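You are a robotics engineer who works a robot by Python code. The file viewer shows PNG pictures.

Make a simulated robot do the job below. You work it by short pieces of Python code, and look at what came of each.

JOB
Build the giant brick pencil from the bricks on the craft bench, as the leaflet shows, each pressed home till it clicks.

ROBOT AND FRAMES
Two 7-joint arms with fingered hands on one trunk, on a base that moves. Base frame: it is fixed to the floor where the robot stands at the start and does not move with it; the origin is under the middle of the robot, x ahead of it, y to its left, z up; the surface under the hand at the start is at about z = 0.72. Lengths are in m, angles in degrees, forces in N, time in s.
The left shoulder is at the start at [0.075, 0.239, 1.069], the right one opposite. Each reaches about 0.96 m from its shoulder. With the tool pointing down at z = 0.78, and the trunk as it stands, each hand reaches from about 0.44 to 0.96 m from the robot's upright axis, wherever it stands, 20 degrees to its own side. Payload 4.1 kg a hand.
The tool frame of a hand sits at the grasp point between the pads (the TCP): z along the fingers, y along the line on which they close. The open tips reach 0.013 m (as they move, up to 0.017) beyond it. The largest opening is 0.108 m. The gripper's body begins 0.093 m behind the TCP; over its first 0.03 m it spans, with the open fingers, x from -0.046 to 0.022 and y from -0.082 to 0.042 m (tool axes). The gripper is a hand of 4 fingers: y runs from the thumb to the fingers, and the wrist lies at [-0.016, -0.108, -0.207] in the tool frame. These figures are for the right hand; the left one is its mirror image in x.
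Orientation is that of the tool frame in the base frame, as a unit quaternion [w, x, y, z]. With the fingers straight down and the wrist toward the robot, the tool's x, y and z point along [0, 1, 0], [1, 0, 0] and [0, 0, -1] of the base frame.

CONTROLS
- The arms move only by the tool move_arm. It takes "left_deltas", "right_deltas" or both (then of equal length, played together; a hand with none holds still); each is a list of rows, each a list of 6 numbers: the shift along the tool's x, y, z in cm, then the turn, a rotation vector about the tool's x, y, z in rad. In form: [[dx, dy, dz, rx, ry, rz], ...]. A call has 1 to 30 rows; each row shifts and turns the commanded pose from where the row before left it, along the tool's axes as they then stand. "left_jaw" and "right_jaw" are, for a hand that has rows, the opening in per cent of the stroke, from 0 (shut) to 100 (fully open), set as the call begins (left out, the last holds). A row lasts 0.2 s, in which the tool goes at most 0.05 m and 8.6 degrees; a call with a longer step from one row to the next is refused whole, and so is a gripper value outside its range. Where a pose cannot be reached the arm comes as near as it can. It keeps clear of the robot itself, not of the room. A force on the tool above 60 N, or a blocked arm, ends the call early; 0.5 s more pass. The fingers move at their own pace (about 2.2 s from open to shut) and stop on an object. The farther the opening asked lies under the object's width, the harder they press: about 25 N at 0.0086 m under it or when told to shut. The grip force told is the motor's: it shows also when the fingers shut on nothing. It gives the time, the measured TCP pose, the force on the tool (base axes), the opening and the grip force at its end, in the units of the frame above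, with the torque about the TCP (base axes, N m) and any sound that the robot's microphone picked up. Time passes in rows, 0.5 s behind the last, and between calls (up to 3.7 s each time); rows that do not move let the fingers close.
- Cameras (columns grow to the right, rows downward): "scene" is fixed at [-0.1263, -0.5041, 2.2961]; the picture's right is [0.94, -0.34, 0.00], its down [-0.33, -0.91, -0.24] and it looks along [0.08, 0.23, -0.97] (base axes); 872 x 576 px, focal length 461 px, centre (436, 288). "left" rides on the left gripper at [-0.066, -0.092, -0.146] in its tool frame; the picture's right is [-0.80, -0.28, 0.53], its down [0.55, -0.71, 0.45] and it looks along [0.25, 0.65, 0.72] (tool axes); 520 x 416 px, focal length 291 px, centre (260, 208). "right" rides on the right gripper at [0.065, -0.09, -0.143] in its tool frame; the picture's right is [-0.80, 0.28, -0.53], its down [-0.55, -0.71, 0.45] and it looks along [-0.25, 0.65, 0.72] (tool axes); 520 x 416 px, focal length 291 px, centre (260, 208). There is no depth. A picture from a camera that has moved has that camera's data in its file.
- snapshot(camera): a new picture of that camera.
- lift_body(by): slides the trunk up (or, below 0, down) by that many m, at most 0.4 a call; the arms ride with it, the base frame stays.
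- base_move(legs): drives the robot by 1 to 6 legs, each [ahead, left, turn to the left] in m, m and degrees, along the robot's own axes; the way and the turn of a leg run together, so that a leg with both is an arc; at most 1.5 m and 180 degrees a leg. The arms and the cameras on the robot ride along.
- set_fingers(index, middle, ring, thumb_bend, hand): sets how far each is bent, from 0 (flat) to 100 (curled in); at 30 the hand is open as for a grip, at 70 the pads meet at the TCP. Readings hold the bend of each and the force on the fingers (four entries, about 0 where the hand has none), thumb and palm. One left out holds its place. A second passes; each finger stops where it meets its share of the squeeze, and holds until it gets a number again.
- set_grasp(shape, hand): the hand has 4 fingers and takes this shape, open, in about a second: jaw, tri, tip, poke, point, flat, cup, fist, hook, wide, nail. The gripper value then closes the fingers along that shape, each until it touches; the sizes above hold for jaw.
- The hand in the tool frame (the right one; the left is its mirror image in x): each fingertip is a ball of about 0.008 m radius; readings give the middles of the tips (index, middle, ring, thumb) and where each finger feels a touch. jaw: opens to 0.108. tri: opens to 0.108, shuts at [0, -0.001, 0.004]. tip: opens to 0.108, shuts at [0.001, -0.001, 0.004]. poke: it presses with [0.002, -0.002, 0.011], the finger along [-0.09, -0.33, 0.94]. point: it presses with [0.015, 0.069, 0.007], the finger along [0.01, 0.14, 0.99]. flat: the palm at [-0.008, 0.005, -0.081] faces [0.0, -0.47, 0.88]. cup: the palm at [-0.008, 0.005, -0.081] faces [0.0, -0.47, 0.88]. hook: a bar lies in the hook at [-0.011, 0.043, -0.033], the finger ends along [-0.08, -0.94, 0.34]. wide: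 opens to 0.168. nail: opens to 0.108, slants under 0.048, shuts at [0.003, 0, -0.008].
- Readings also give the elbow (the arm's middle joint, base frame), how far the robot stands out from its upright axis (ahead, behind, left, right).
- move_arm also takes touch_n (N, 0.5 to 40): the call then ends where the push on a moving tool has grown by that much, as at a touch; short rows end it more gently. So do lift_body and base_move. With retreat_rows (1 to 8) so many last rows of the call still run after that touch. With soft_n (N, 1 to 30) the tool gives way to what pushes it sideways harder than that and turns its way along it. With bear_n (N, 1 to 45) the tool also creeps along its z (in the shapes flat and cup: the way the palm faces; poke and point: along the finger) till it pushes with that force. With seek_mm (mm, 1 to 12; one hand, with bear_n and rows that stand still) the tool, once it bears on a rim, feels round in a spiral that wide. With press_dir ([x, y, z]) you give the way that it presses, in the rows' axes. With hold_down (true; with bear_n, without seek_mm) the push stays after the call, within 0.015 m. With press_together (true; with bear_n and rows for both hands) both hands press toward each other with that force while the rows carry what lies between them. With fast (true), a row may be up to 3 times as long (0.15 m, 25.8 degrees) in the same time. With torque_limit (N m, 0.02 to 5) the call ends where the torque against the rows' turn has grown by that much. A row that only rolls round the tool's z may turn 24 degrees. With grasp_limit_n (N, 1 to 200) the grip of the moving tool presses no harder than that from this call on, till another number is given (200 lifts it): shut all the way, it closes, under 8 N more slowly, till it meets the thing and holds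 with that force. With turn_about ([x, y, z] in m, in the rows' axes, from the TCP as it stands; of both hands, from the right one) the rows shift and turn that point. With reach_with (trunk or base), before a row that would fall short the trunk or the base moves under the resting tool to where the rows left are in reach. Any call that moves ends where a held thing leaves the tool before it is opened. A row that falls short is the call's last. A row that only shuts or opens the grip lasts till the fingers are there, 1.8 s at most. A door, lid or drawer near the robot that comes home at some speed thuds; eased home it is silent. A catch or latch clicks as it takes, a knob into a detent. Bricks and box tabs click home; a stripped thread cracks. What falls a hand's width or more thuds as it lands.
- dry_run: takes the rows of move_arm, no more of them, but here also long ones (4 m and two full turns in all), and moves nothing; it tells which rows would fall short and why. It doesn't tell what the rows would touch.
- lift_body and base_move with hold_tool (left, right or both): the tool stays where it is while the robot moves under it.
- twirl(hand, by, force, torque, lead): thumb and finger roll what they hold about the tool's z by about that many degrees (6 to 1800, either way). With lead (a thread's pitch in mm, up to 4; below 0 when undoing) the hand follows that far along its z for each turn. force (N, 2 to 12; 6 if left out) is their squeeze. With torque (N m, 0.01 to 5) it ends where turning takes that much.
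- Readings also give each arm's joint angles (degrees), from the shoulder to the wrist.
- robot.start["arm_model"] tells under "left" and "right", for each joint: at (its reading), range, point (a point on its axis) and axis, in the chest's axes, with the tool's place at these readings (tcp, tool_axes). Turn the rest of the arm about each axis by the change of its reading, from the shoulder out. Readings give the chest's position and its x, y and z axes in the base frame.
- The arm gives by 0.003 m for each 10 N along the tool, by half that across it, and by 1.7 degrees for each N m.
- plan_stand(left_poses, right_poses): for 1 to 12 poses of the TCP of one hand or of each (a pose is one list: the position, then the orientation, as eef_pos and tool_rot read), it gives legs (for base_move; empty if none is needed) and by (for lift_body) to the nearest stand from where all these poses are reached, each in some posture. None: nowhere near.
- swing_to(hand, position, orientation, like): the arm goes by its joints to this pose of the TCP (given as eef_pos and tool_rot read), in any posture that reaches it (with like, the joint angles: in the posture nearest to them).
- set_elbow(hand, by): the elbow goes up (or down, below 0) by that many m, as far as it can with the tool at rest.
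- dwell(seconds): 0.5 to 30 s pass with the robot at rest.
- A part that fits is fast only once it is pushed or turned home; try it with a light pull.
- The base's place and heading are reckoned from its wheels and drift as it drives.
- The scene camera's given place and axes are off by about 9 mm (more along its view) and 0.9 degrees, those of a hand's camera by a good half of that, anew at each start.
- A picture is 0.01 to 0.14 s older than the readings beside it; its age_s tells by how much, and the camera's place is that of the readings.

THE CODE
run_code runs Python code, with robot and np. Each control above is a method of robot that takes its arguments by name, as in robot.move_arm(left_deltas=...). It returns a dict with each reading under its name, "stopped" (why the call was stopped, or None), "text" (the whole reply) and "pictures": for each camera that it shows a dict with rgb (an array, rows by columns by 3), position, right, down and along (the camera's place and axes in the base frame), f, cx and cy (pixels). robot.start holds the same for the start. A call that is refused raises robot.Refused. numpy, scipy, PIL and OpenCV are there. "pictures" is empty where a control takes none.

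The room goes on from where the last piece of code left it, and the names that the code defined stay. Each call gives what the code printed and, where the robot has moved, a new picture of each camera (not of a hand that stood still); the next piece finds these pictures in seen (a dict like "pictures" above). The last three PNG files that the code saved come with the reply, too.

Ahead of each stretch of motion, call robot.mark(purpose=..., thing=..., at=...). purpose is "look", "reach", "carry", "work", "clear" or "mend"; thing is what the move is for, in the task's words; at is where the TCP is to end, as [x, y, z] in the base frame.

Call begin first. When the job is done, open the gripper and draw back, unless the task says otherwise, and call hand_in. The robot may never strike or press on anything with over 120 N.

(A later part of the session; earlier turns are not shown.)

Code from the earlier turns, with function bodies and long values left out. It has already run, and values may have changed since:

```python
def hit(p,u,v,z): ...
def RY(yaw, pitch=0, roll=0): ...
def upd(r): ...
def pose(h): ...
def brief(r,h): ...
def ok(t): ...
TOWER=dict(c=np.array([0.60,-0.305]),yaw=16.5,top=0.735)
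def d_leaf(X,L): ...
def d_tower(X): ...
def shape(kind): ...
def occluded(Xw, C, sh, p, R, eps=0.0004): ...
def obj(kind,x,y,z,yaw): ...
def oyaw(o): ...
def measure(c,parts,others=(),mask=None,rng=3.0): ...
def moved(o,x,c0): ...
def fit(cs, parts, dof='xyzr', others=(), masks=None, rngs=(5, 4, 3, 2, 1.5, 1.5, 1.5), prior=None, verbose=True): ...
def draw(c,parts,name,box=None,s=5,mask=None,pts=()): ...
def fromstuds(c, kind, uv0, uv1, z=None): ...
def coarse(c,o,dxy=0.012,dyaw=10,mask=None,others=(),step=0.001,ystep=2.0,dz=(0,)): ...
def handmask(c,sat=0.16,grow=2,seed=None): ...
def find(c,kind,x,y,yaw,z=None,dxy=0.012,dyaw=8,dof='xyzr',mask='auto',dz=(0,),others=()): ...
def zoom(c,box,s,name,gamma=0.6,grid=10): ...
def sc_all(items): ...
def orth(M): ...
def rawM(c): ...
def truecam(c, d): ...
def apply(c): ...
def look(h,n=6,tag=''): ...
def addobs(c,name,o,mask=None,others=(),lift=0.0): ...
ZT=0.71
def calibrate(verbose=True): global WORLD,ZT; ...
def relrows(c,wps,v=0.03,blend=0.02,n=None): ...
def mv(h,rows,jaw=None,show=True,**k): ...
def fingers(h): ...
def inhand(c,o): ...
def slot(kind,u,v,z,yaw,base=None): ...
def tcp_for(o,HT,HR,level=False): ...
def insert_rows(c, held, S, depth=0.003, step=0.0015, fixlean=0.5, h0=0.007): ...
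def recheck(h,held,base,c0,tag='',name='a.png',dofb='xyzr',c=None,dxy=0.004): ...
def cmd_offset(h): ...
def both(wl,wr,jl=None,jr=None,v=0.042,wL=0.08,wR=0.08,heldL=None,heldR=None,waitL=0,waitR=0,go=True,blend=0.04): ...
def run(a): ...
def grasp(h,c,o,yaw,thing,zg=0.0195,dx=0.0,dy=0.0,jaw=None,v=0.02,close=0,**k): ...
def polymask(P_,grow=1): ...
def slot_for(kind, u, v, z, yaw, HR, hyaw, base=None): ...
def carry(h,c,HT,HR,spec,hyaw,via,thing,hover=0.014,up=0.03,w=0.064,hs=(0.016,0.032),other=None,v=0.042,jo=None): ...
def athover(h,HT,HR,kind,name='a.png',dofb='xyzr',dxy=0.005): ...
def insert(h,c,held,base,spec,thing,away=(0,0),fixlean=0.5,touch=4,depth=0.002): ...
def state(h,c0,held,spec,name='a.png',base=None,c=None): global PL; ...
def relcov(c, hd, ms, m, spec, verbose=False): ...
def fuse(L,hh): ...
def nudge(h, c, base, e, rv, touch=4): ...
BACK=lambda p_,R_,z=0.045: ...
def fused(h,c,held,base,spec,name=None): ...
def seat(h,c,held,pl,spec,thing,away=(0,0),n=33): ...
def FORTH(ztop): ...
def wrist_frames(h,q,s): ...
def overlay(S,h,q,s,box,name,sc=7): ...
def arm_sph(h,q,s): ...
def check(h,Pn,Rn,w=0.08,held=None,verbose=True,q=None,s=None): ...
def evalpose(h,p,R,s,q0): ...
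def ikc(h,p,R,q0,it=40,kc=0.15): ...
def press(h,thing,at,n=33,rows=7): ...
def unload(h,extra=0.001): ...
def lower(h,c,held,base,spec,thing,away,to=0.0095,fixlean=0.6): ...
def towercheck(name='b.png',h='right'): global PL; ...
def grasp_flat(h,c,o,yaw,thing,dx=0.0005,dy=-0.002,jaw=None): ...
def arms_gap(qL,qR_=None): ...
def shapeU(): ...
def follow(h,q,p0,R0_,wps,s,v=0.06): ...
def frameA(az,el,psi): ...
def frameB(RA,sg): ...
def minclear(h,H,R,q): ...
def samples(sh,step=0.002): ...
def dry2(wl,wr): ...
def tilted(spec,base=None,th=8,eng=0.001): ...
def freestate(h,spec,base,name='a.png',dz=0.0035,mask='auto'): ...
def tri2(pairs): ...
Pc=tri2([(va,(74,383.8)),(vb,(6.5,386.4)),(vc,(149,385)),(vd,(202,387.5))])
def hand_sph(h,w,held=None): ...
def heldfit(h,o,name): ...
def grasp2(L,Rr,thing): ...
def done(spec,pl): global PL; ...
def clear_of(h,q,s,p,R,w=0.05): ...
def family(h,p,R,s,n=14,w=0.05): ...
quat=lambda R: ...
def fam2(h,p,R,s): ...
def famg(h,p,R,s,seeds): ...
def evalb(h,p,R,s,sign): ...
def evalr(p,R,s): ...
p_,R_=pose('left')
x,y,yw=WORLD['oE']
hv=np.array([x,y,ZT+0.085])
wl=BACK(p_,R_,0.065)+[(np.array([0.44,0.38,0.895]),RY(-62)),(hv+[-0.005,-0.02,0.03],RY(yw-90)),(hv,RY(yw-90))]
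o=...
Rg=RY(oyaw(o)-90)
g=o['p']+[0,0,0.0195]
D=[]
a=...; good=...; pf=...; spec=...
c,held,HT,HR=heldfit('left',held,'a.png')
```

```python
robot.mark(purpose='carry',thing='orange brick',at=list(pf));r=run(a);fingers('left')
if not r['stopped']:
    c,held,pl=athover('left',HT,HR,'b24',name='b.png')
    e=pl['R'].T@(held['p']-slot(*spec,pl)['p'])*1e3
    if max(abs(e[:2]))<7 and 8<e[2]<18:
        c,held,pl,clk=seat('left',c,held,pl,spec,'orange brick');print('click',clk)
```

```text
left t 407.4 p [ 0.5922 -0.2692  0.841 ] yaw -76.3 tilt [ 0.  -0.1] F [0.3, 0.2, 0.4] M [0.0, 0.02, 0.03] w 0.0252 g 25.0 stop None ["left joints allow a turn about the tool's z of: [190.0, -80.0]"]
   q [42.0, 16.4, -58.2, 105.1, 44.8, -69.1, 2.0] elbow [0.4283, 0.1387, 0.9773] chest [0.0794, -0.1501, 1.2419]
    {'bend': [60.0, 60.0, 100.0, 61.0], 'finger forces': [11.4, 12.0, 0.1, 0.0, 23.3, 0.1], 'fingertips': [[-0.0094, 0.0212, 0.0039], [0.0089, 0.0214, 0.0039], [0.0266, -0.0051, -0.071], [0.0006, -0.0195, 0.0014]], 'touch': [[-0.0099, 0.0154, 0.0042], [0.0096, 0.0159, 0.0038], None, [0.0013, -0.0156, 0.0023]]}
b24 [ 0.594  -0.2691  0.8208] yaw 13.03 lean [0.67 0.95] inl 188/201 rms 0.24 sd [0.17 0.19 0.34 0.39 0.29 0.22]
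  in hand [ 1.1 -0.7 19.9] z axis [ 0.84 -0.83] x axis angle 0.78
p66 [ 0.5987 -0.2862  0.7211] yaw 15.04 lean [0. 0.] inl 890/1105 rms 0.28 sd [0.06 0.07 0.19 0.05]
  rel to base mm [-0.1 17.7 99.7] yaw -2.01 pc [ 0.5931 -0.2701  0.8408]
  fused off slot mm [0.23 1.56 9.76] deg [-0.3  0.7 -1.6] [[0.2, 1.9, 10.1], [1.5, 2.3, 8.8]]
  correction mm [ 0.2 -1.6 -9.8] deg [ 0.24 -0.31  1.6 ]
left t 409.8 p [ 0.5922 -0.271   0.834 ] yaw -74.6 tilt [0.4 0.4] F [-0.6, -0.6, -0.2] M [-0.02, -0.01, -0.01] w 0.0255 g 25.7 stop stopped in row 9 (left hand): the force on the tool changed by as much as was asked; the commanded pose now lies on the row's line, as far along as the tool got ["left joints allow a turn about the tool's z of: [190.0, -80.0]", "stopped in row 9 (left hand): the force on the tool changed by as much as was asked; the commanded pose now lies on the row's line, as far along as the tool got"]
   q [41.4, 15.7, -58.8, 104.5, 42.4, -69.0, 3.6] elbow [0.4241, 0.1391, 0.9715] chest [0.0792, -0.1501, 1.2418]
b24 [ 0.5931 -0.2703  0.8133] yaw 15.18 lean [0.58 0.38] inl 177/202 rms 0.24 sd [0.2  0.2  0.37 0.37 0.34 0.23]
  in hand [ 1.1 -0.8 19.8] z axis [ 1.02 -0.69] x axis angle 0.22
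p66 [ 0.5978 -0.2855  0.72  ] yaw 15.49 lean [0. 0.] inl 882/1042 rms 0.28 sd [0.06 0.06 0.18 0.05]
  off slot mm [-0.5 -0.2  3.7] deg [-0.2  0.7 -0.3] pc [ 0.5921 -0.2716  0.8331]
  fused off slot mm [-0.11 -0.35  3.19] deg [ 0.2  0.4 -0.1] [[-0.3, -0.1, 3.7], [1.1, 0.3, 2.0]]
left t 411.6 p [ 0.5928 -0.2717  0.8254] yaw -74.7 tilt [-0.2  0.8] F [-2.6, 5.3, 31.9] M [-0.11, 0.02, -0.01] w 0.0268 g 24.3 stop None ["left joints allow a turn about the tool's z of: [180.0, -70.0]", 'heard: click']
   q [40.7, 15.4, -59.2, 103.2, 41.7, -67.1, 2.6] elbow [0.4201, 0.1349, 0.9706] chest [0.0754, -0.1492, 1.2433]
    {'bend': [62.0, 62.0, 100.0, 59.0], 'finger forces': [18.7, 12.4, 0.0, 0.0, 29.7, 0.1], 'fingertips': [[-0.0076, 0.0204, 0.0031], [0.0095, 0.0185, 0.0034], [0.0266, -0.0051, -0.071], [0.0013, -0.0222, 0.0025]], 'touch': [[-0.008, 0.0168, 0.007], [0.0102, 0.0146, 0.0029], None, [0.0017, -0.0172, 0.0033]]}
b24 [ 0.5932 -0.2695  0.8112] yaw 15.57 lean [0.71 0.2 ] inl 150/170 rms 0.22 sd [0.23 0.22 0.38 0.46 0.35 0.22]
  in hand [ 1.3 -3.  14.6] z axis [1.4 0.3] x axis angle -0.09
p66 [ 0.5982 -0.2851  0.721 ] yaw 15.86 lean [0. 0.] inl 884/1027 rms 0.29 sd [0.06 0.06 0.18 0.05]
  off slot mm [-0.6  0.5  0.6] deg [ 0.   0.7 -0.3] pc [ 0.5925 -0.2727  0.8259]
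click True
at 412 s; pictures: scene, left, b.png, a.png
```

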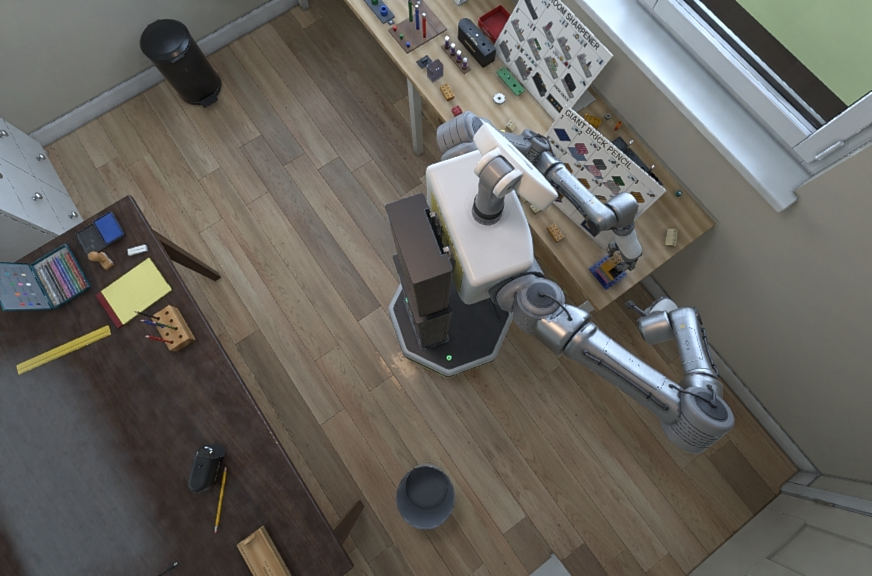

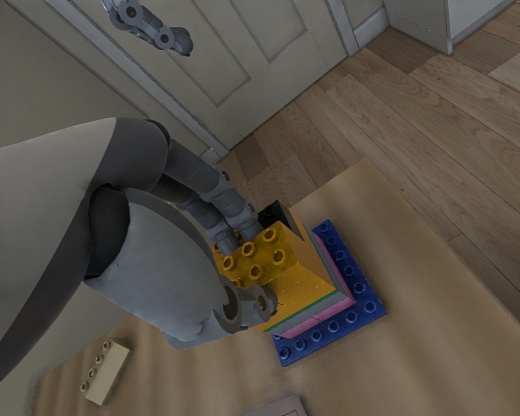

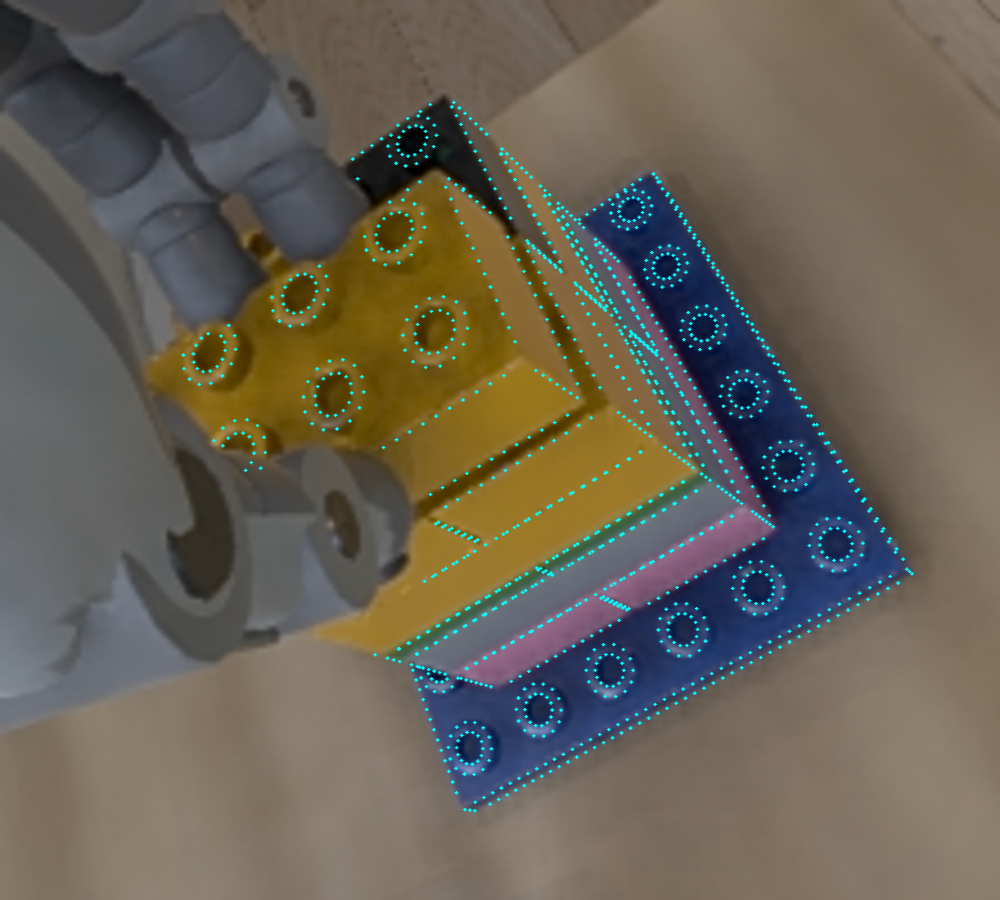

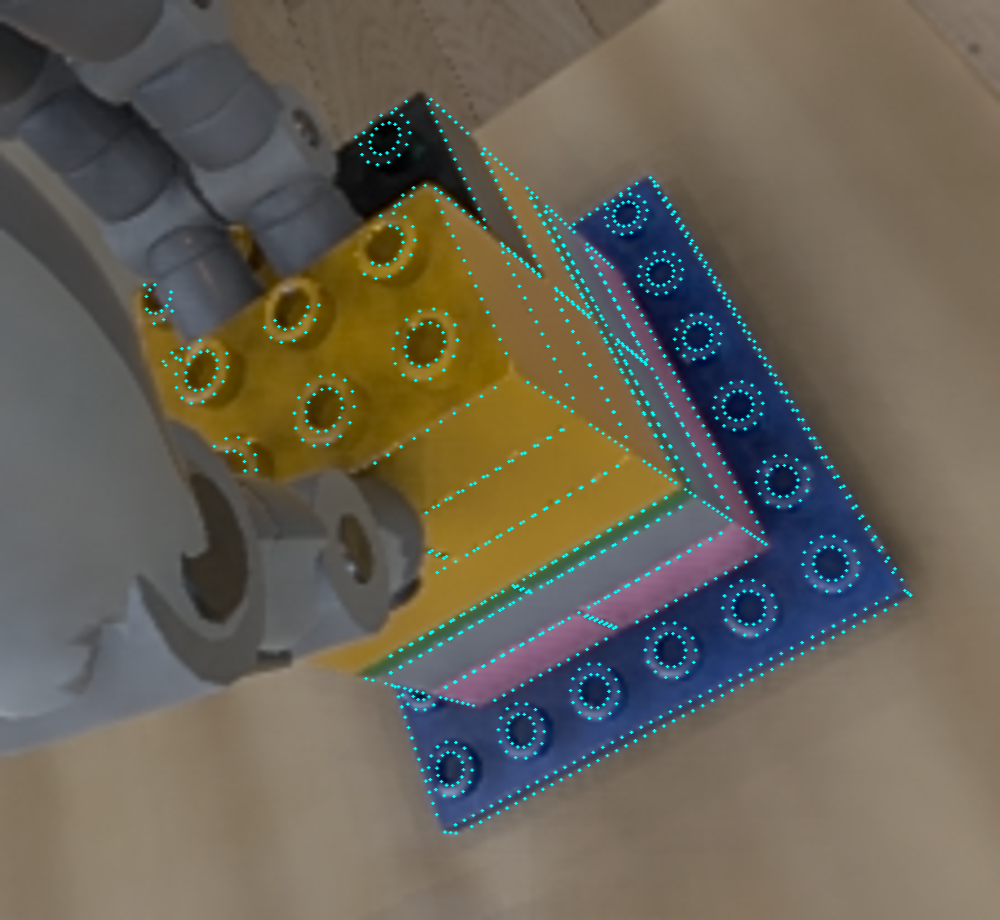

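```python
done(spec,pl);r=unload('left');p_,R_=pose('left')
xf,yf,ywf=WORLD['oF'];hvL=np.array([xf,yf,ZT+0.10]);xa,ya,ywa=WORLD['oA'];hvR=np.array([xa,ya,ZT+0.085])
wl=BACK(p_,R_,0.055)+[(np.array([0.39,0.42,0.89]),RY(-78)),(hvL,RY(ywf-180))]
opts={}
for y_ in (ywa,ywa-180):
    wr=[(np.array([0.50,-0.37,0.91]),RY(16+(y_-16)*0.35)),(np.array([0.47,-0.2,0.88]),RY(16+(y_-16)*0.8)),(hvR,RY(y_))]
    a,good=both(wl,wr,jl=40,jr=73,waitL=2,waitR=10,wL=0.045,wR=0.08,v=0.046,blend=0.025);print(y_,good);opts[round(y_)]=(a,good)
    check('right',[hvR,hvR-[0,0,0.066]],[RY(y_)]*2,0.08,q=check.q)
```

```text
unload 0.0155
left t 412.6 p [ 0.5939 -0.2711  0.8271] yaw -74.6 tilt [0.3 0.4] F [-0.6, -0.4, 0.6] M [-0.09, -0.05, 0.05] w 0.0257 g 24.9 stop None ["left joints allow a turn about the tool's z of: [190.0, -80.0]"]
   q [40.9, 15.7, -59.0, 103.9, 42.1, -68.0, 3.1] elbow [0.4225, 0.1364, 0.9668] chest [0.0779, -0.1491, 1.2414]
left rows 23 margin (4, 9) q [ -12.   85.  -15.   61.  131.  -86. -128.] {'hand-tower': (-0.002, 0, 0), 'hand-box': (0.044, 22, 13)}
right rows 14 margin (13, 4) q [ 101.   17. -128.  100. -132.   -4. -137.] {}
rows 25 dry: every row is in reach
100.5 True
right rows 2 margin (19, 1) q [  92.   14. -128.   93. -136.   -3. -138.] {'hand-pencil': (0.053, 1, 5)}
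left rows 23 margin (4, 9) q [ -12.   85.  -15.   61.  131.  -86. -128.] {'hand-tower': (-0.002, 0, 0), 'hand-box': (0.044, 22, 13)}
right rows 15 margin (3, 4) q [  86.   -0. -105.   80.  -94.   95.   -1.] {'hand-tower': (0.058, 9, 0)}
rows 25 dry: every row is in reach
-79.5 True
right rows 2 margin (18, 1) q [  82.   -5. -111.   71.  -96.   90.   -4.] {'hand-pencil': (0.056, 1, 21)}
at 413 s; pictures: scene
```

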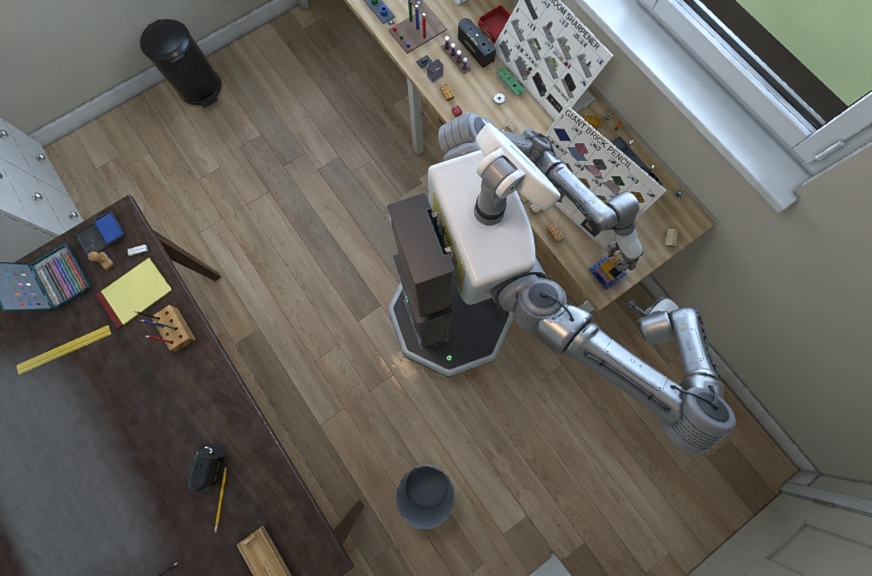

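```python
a,good=opts[-80]
robot.mark(purpose='reach',thing='second orange brick',at=list(hvR));r=run(a)
c=look('right',8,'oA');o=find(c,'b24',xa,ya,ywa);draw(c,[o],'a.png',box=(60,100,420,416),s=2.7)
cL=look('left',8,'oF');oL=find(cL,'b24',xf,yf,ywf,dxy=0.008);draw(cL,[oL],'b.png',box=(100,100,460,416),s=2.7,pts=[(Pc,0.002),(np.r_[Pc[:2],ZT],0.002)])
```

```text
left t 419.8 p [0.3171 0.5916 0.8213] yaw -85.5 tilt [0. 0.] F [0.3, 0.6, 0.4] M [-0.04, -0.01, -0.01] w 0.0447 g 0.0 stop None ["left joints allow a turn about the tool's z of: [70.0, -90.0]", "right joints allow a turn about the tool's z of: [230.0, -250.0]"]
   q [-19.2, 76.0, 7.6, 66.9, 115.2, -92.7, -120.1] elbow [0.1036, 0.4624, 1.1555] chest [0.0775, -0.1435, 1.2402]
right t 419.8 p [ 0.4793 -0.0915  0.806 ] yaw -79.4 tilt [-0.1 -0. ] F [0.0, 0.1, 0.1] M [0.01, 0.0, 0.01] w 0.0804 g 0.1 stop None ["left joints allow a turn about the tool's z of: [70.0, -90.0]", "right joints allow a turn about the tool's z of: [230.0, -250.0]"]
   q [82.7, 1.8, -101.4, 82.1, -99.3, 99.7, -0.8] elbow [0.5235, -0.2718, 1.1722] chest [0.0775, -0.1435, 1.2402]
b24 [ 0.4813 -0.089   0.7206] yaw 100.53 lean [0. 0.] inl 347/368 rms 0.22 sd [0.1  0.2  0.41 0.12]
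b24 [0.3137 0.5901 0.7197] yaw 96.43 lean [0. 0.] inl 348/361 rms 0.21 sd [0.12 0.14 0.38 0.12]
at 420 s; pictures: scene, right, left, a.png, b.png
```

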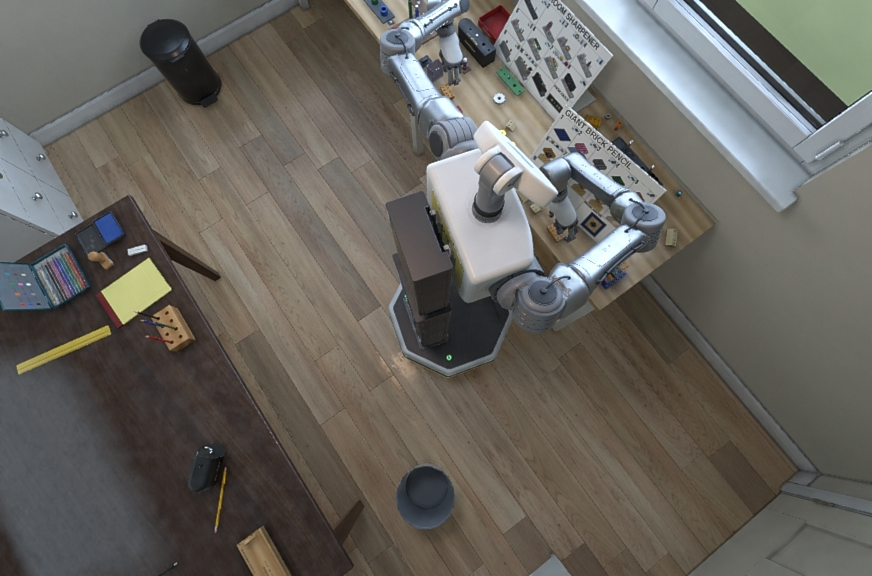

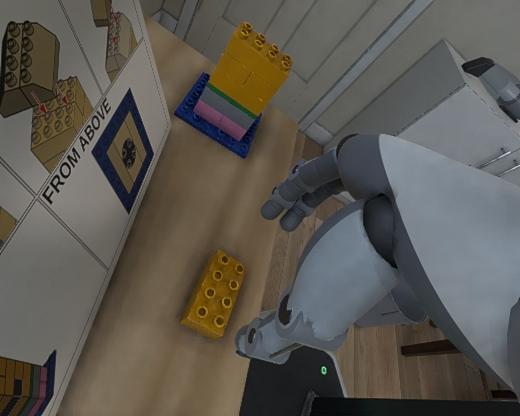

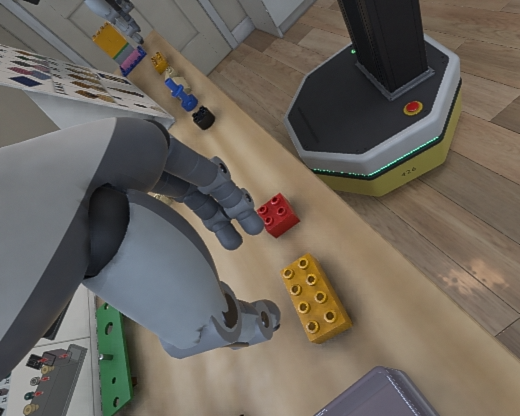

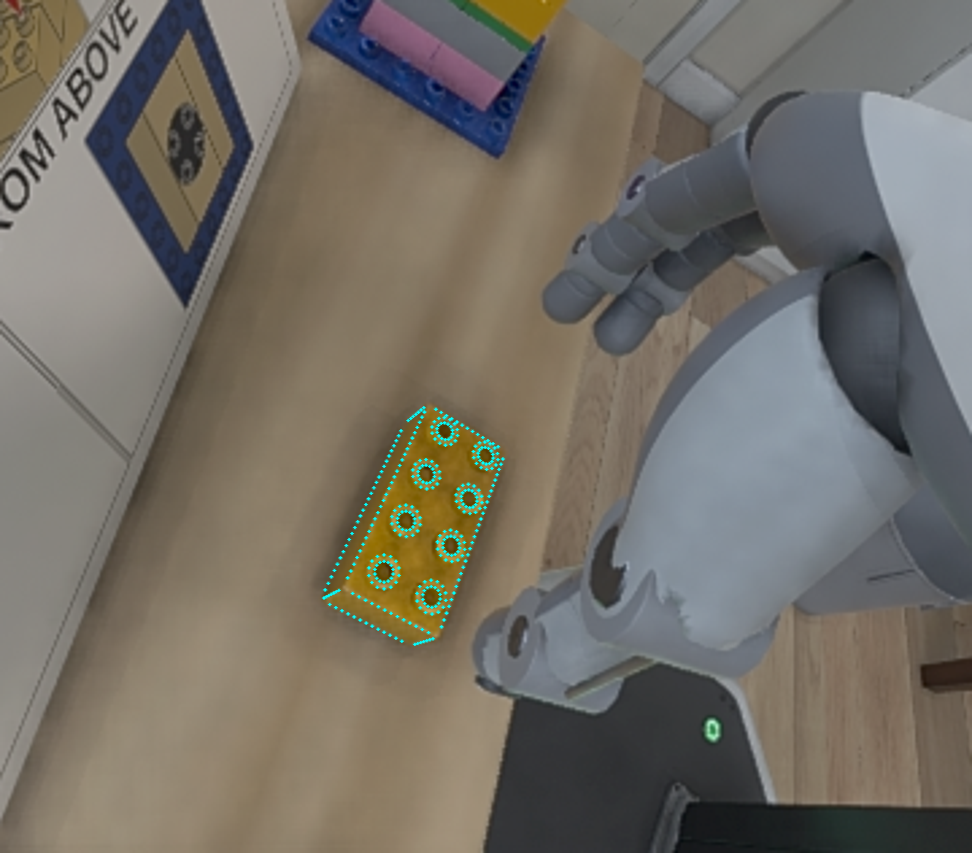

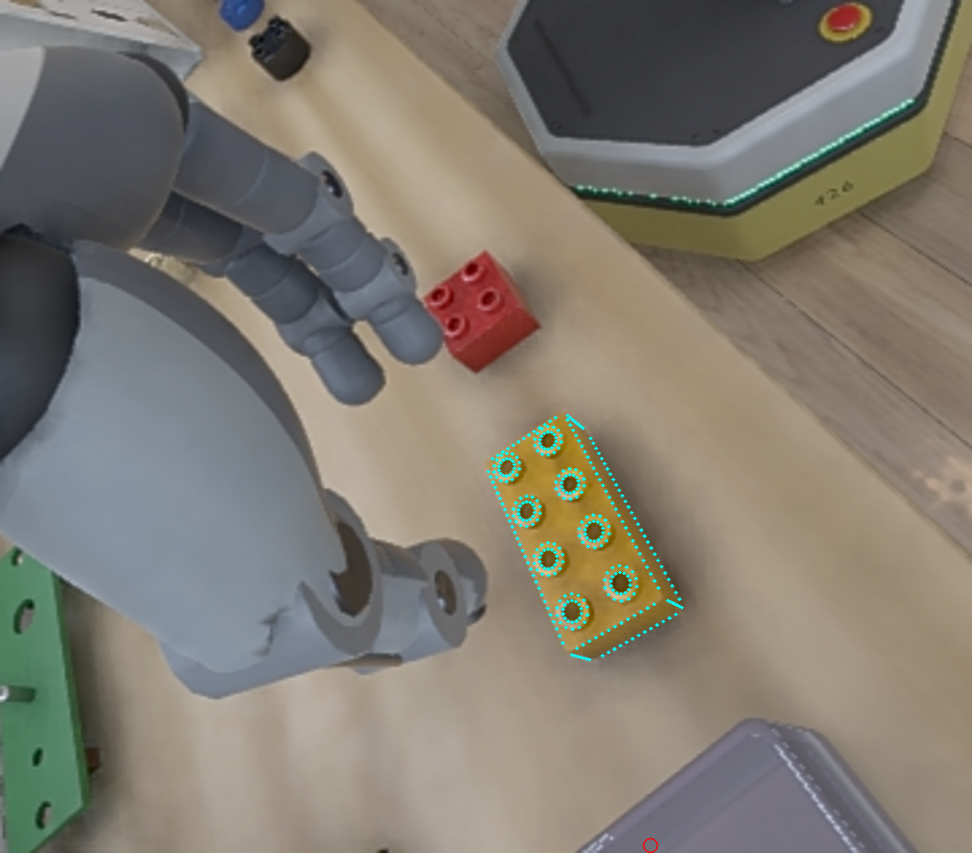

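```python
Rg=RY(oyaw(oL)-180);g=oL['p']+[0,0,0.0195]
for nm,uv,z in (('box bottom a',(316,414),ZT),('box bottom b',(379,367),ZT),('red a',(277,237.5),ZT),('red b',(300,220.5),ZT)):
    X=hit(cL,*uv,z);print(nm,X.round(3),(Rg.T@(X-g)*1e3).round(0))
# thumb outline at 79 mm opening, from the right hand's picture (mirror image): outermost point
for uv in ((236,345),(245,357),(262,361),(285,364),(290,352),(345,350)):
    d=c['along']+c['right']*(uv[0]-c['cx'])/c['f']+c['down']*(uv[1]-c['cy'])/c['f'];dt=c['Rc'].T@d;ot=c['Rc'].T@(c['position']-c['pc']);t=(-0.005-ot[0])/dt[0];print(uv,((ot+t*dt)*1e3).round(0))
```

```text
box bottom a [0.345 0.665 0.721] [ 40. -71.  18.]
box bottom b [0.289 0.651 0.721] [-17. -63.  18.]
red a [0.332 0.515 0.721] [10. 77. 18.]
red b [0.303 0.511 0.721] [-20.  78.  18.]
(236, 345) [ -5. -48.  19.]
(245, 357) [ -5. -57.   2.]
(262, 361) [ -5. -60. -17.]
(285, 364) [ -5. -63. -38.]
(290, 352) [ -5. -58. -40.]
(345, 350) [ -5. -60. -74.]
at 420 s; pictures: none, as the robot has not moved
```

```python
for uv in ((316,414),(379,367)):print((Rg.T@(hit(cL,*uv,0.784)-g)*1e3).round(0))
def grasp2(L,Rr,thing,jl=None,jr=None,n=7):
    a={};gs={}
    for h,(cc,oo,yaw,zg,dx,dy) in (('left',L),('right',Rr)):
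        Rg=RY(yaw);g=oo['p']+[0,0,zg]-Rg@[dx,dy,0];gs[h]=g;up=min(0.03,(cc['pc'][2]-g[2])*0.6)
        a[h+'_deltas']=relrows(cc,[(g+[0,0,up],Rg),(g,Rg)],blend=0.012,n=n)
    if jl is not None:a['left_jaw']=jl
    if jr is not None:a['right_jaw']=jr
    robot.mark(purpose='reach',thing=thing,at=list(gs['right']));r=upd(robot.move_arm(**a))
    for h in ('left','right'):
        if r['stopped'] or np.linalg.norm(r[h+'_ft_force'])>2.5 or max(r[h+'_finger forces'])>1: brief(r,h);fingers(h);raise RuntimeError('touched on the way down')
    r=run(dict(left_deltas=[[0]*6],right_deltas=[[0]*6],left_jaw=0,right_jaw=0));fingers('left');fingers('right')
    return heldfit('left',L[1],'b.png'),heldfit('right',Rr[1],'a.png')
HL,HRt=grasp2((cL,oL,oyaw(oL)-180,0.0188,0,-0.002),(c,o,oyaw(o)-180,0.0188,0,-0.001),'orange bricks',jl=71)
```

```text
[ 13. -77. -45.]
[-29. -71. -45.]
left t 423.3 p [0.3144 0.5885 0.7387] yaw -83.8 tilt [-0.3 -0.1] F [-0.3, 0.1, -0.3] M [0.01, -0.01, 0.01] w 0.0533 g 24.8 stop None ["left joints allow a turn about the tool's z of: [70.0, -90.0]", "right joints allow a turn about the tool's z of: [230.0, -120.0]"]
   q [-9.3, 68.4, -0.7, 54.9, 108.8, -91.0, -126.4] elbow [0.1331, 0.4464, 1.1017] chest [0.0779, -0.1446, 1.2444]
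right t 423.3 p [ 0.4828 -0.0888  0.7383] yaw -79.4 tilt [0.1 0. ] F [-0.2, 0.6, -0.4] M [-0.01, -0.02, 0.0] w 0.0549 g 24.7 stop None ["left joints allow a turn about the tool's z of: [70.0, -90.0]", "right joints allow a turn about the tool's z of: [230.0, -120.0]"]
   q [74.6, -1.4, -103.3, 72.9, -106.8, 97.5, -4.8] elbow [0.502, -0.268, 1.1164] chest [0.0779, -0.1446, 1.2444]
    {'bend': [50.0, 50.0, 99.0, 51.0], 'finger forces': [12.6, 11.8, 0.1, 0.1, 24.3, 0.1], 'fingertips': [[-0.0092, 0.0341, 0.0038], [0.0084, 0.0348, 0.0036], [0.0269, -0.0071, -0.0666], [0.0046, -0.0385, 0.0023]], 'touch': [[-0.0091, 0.0303, 0.0042], [0.009, 0.0306, 0.0039], None, [0.004, -0.0339, 0.0036]]}
    {'bend': [49.0, 49.0, 98.0, 52.0], 'finger forces': [11.5, 12.6, 0.1, 0.0, 24.2, 0.0], 'fingertips': [[0.0101, 0.0359, 0.0035], [-0.0101, 0.0359, 0.0045], [-0.0268, -0.0072, -0.0651], [-0.0046, -0.0378, 0.0031]], 'touch': [[0.01, 0.0304, 0.0033], [-0.0104, 0.031, 0.0033], None, [-0.0034, -0.0318, 0.0027]]}
b24 [0.3148 0.5896 0.7206] yaw 95.34 lean [-0.68  0.91] inl 281/306 rms 0.24 sd [0.17 0.19 0.32 0.27 0.24 0.14]
  in hand [ 0.8 -2.5 18.9] z axis [-0.76 -0.64] x axis angle -89.04
b24 [ 0.481  -0.0894  0.72  ] yaw 101.11 lean [-0.08  0.74] inl 251/291 rms 0.25 sd [0.15 0.32 0.44 0.31 0.29 0.17]
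  in hand [-1.8  0.6 19.1] z axis [ 0.22 -0.8 ] x axis angle -90.58
at 423 s; pictures: scene, right, left, b.png, a.png
```

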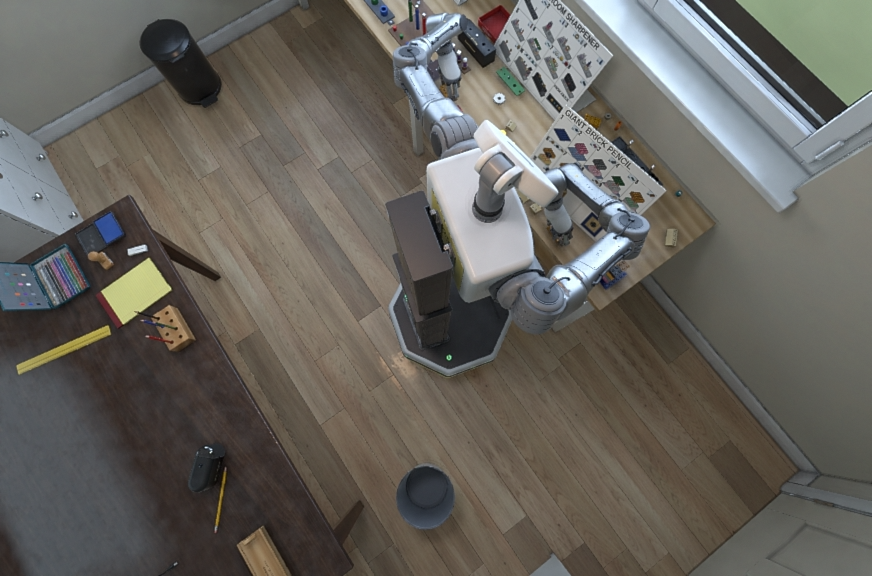

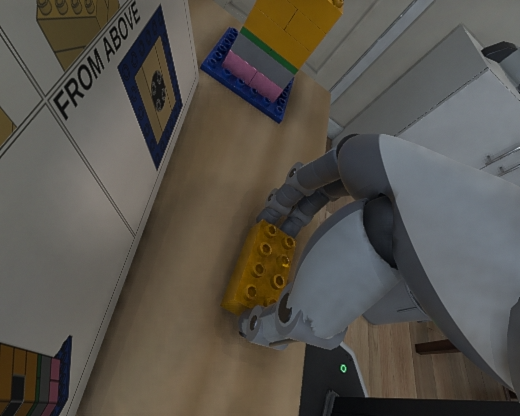

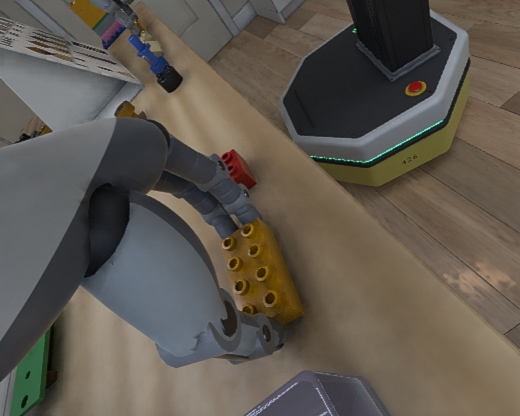

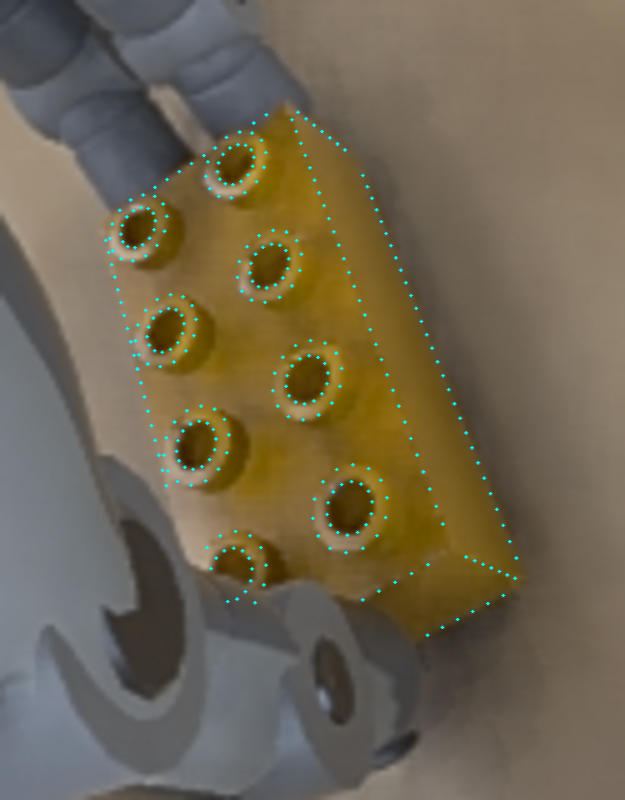

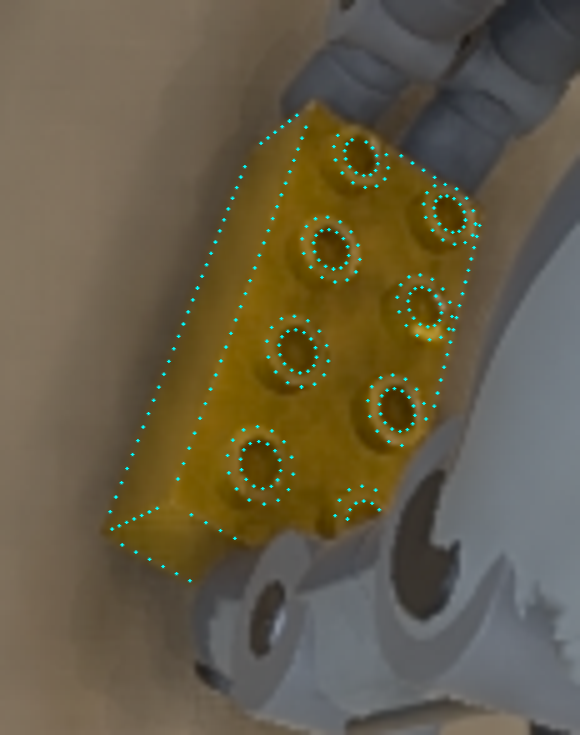

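```python
c,held,HT,HR=HRt;HTL,HRL=HL[2],HL[3]
wl=[(HL[0]['pc']+[0,-0.002,0.075],RY(-84)),(np.array([0.42,0.35,0.90]),RY(-73))]
spec,pf,a,good=carry('right',c,HT,HR,('b24',0,-0.016,0.0896,0),15,[(c['pc']+[0,0,0.08],-79),((0.505,-0.2,0.89),-40)],'second orange brick',hover=0.028,up=0.022,other=wl,v=0.044);print(good,pf)
if good:
    robot.mark(purpose='carry',thing='second orange brick',at=list(pf));r=run(a);fingers('right')
    c,held,pl=athover('right',HT,HR,'b24')
```

```text
left rows 10 margin (23, 0) q [-31.  78.  18. 119. 111. -66. -66.] {'hand-box': (0.015, 0, 14)}
right rows 17 margin (14, 16) q [  91.   52. -115.  120. -150.   49.  -77.] {'hand-pencil': (0.058, 0, 29), 'hand-tower': (0.004, 16, 23)}
rows 17 dry: every row is in reach
True [ 0.60159381 -0.29897379  0.8294826 ]
left t 427.2 p [0.4196 0.3494 0.8994] yaw -72.9 tilt [0.1 0.1] F [1.0, 0.2, -0.2] M [-0.03, 0.02, 0.0] w 0.0516 g 24.7 stop None ["left joints allow a turn about the tool's z of: [150.0, -150.0]", "right joints allow a turn about the tool's z of: [310.0, -110.0]"]
   q [-34.9, 84.9, 16.8, 119.0, 115.7, -58.2, -69.1] elbow [0.0783, 0.4709, 1.2286] chest [0.077, -0.1463, 1.2424]
right t 427.2 p [ 0.6008 -0.2983  0.8573] yaw 15.4 tilt [-0.1 -0.2] F [0.9, -0.3, 0.0] M [0.02, 0.02, -0.01] w 0.0531 g 25.2 stop None ["left joints allow a turn about the tool's z of: [150.0, -150.0]", "right joints allow a turn about the tool's z of: [310.0, -110.0]"]
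   q [95.8, 48.6, -121.0, 120.4, -152.0, 48.4, -69.2] elbow [0.5065, -0.5442, 1.3378] chest [0.077, -0.1463, 1.2424]
    {'bend': [49.0, 49.0, 100.0, 55.0], 'finger forces': [11.2, 13.3, 0.0, 0.0, 24.7, 0.0], 'fingertips': [[0.0091, 0.0363, 0.0044], [-0.009, 0.0364, 0.0036], [-0.0267, -0.0052, -0.0705], [-0.0046, -0.0378, 0.0031]], 'touch': [[0.009, 0.0307, 0.0036], [-0.0088, 0.0311, 0.0035], None, [-0.0043, -0.0323, 0.0034]]}
b24 [ 0.5985 -0.2982  0.8415] yaw -164.60 lean [0.28 0.78] inl 266/291 rms 0.25 sd [0.32 0.12 0.42 0.31 0.31 0.17]
  in hand [-0.1 -1.7 16.5] z axis [0.54 0.64] x axis angle -89.98
p66 [ 0.598  -0.2831  0.7215] yaw 15.59 lean [0. 0.] inl 1128/1448 rms 0.28 sd [0.06 0.03 0.15 0.05]
  rel to base mm [ -3.6 -14.7 119.9] yaw -180.19 pc [ 0.6    -0.2976  0.858 ]
at 427 s; pictures: scene, right, left, a.png
```

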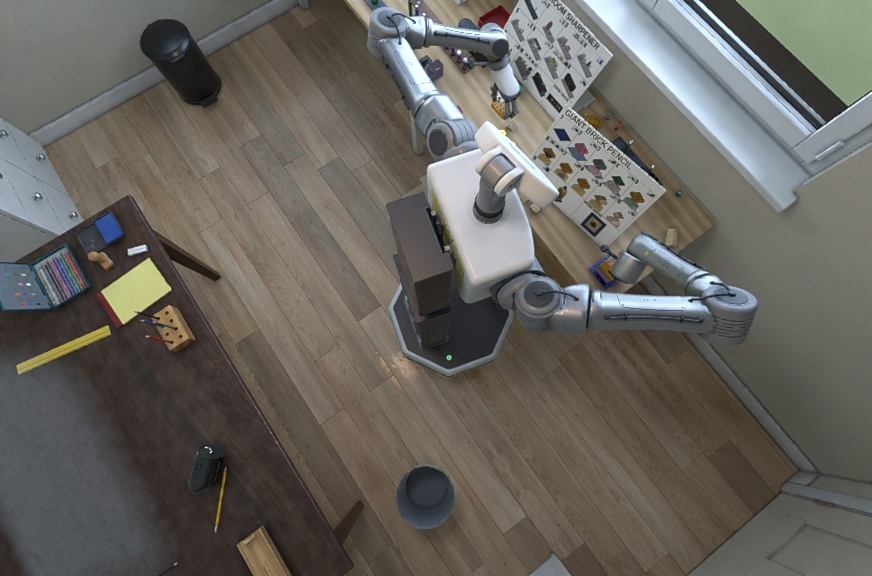

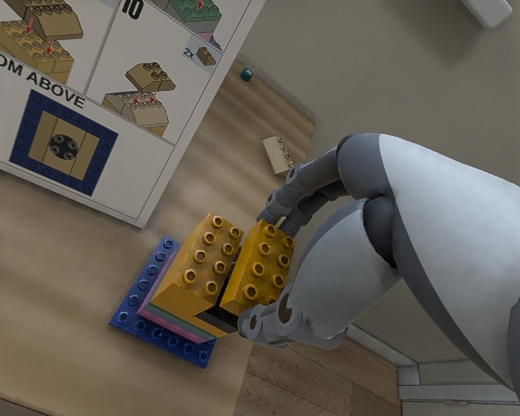

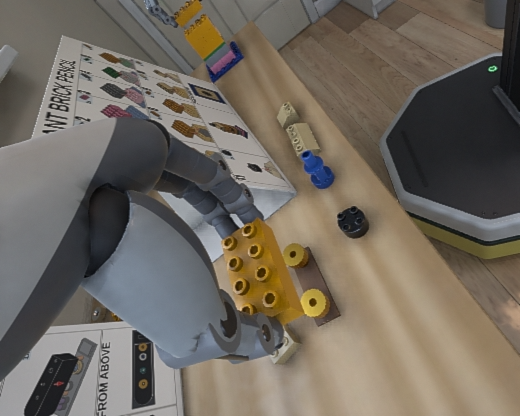

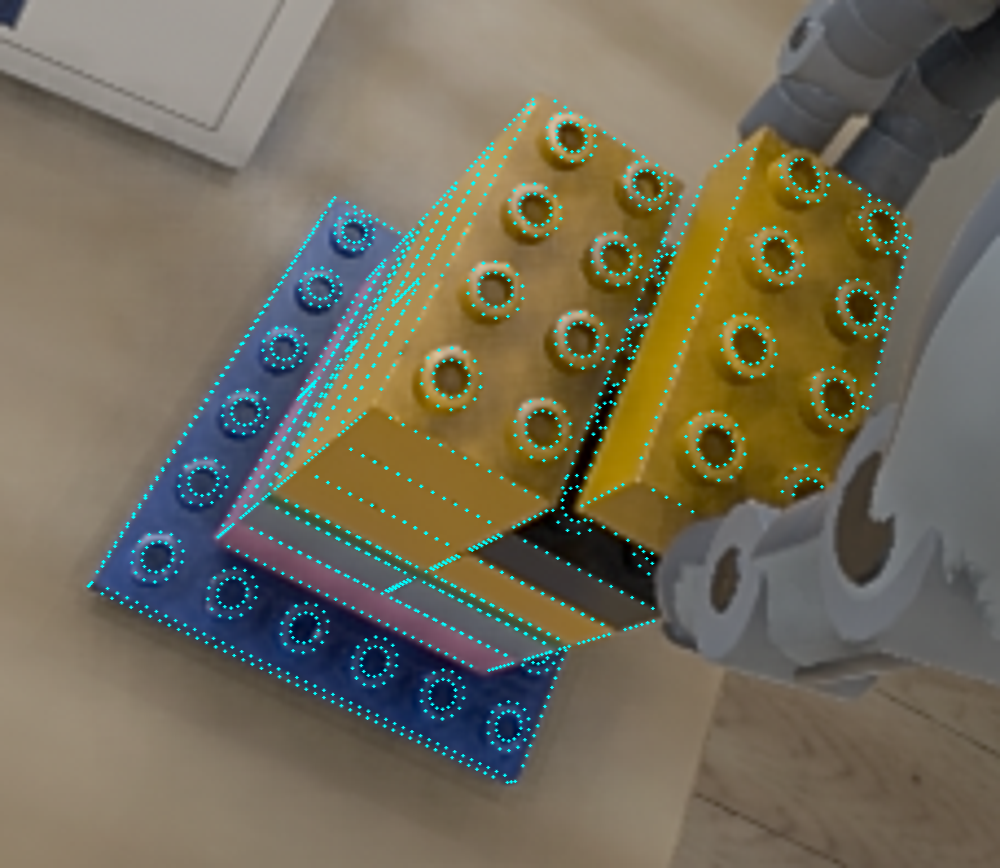

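```python
c,held,pl,r=lower('right',c,held,pl,spec,'second orange brick',(0,-0.002),to=0.0105)
if not r['stopped']:
    c,held,pl,clk=seat('right',c,held,pl,spec,'second orange brick');print('click',clk)
```

```text
right t 428.5 p [ 0.6061 -0.3023  0.8373] yaw 15.3 tilt [-0.4  0.3] F [-0.3, 0.2, 0.0] M [-0.01, -0.02, 0.0] w 0.0531 g 25.0 stop None ["right joints allow a turn about the tool's z of: [320.0, -110.0]"]
   q [90.2, 49.5, -117.7, 118.0, -154.0, 48.5, -72.1] elbow [0.5019, -0.5583, 1.3062] chest [0.0767, -0.1463, 1.2462]
b24 [ 0.6021 -0.3018  0.822 ] yaw -164.36 lean [ 0.1  -0.34] inl 276/295 rms 0.21 sd [0.28 0.1  0.37 0.27 0.29 0.15]
  in hand [ 0.  -1.6 16.6] z axis [-0.02  0.53] x axis angle -90.24
p66 [ 0.5974 -0.2841  0.7222] yaw 15.55 lean [0. 0.] inl 1131/1416 rms 0.29 sd [0.06 0.03 0.13 0.04]
  off slot mm [-0.2 -2.3 10.2] deg [0.4 0.  0.1] pc [ 0.6035 -0.3015  0.8386]
  fused off slot mm [-0.23 -2.33 10.18] deg [0.4 0.  0.1] [[-0.2, -2.4, 10.2]]
  correction mm [ -0.4   2.3 -10.2] deg [-0.17 -0.05 -0.09]
right t 430.7 p [ 0.6044 -0.2999  0.8311] yaw 15.3 tilt [-0.4  0.3] F [1.1, 0.7, 0.1] M [0.02, 0.04, 0.01] w 0.053 g 24.8 stop stopped in row 8 (right hand): the force on the tool changed by as much as was asked; the commanded pose now lies on the row's line, as far along as the tool got ["right joints allow a turn about the tool's z of: [320.0, -110.0]", "stopped in row 8 (right hand): the force on the tool changed by as much as was asked; the commanded pose now lies on the row's line, as far along as the tool got"]
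   q [89.3, 48.8, -117.4, 117.4, -154.5, 48.9, -71.9] elbow [0.5064, -0.5554, 1.2987] chest [0.0767, -0.1463, 1.2462]
b24 [ 0.6027 -0.2996  0.8145] yaw -164.18 lean [-0.11  0.12] inl 243/256 rms 0.21 sd [0.34 0.14 0.45 0.38 0.32 0.16]
  in hand [-0.3 -1.4 16.9] z axis [0.48 0.46] x axis angle -90.50
p66 [ 0.5982 -0.2843  0.7219] yaw 15.83 lean [0. 0.] inl 1174/1410 rms 0.28 sd [0.06 0.03 0.12 0.04]
  off slot mm [0.1 0.1 3.1] deg [-0.1 -0.1 -0. ] pc [ 0.6038 -0.299   0.8315]
  fused off slot mm [0.14 0.06 3.08] deg [-0.1 -0.1 -0. ] [[0.1, 0.1, 3.1]]
right t 432.6 p [ 0.6058 -0.2972  0.8209] yaw 15.3 tilt [-0.7  0.2] F [-1.4, -2.8, 25.2] M [-0.07, 0.0, -0.04] w 0.0531 g 25.0 stop None ["right joints allow a turn about the tool's z of: [320.0, -110.0]", 'heard: click']
   q [87.6, 48.0, -117.0, 115.9, -155.7, 48.9, -71.7] elbow [0.5079, -0.5538, 1.2891] chest [0.0749, -0.1465, 1.2448]
    {'bend': [50.0, 50.0, 100.0, 55.0], 'finger forces': [11.6, 13.2, 0.0, 0.0, 26.6, 0.0], 'fingertips': [[0.0095, 0.035, 0.0044], [-0.0091, 0.0346, 0.0033], [-0.0267, -0.0052, -0.0705], [-0.0047, -0.0388, 0.0028]], 'touch': [[0.0093, 0.0301, 0.0044], [-0.0087, 0.03, 0.0033], None, [-0.0037, -0.0339, 0.0033]]}
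b24 [ 0.6046 -0.2994  0.8096] yaw -163.81 lean [-0.46 -0.16] inl 177/190 rms 0.23 sd [0.64 0.22 0.77 0.62 0.5  0.22]
  in hand [-2.  -1.  11.5] z axis [0.23 0.23] x axis angle -90.84
p66 [ 0.5982 -0.2836  0.7221] yaw 15.95 lean [0. 0.] inl 1058/1339 rms 0.30 sd [0.06 0.03 0.12 0.04]
  off slot mm [ 1.8 -0.9 -2.2] deg [ 0.  -0.5  0.2] pc [ 0.605  -0.2973  0.821 ]
click True
at 433 s; pictures: scene, right, a.png
```

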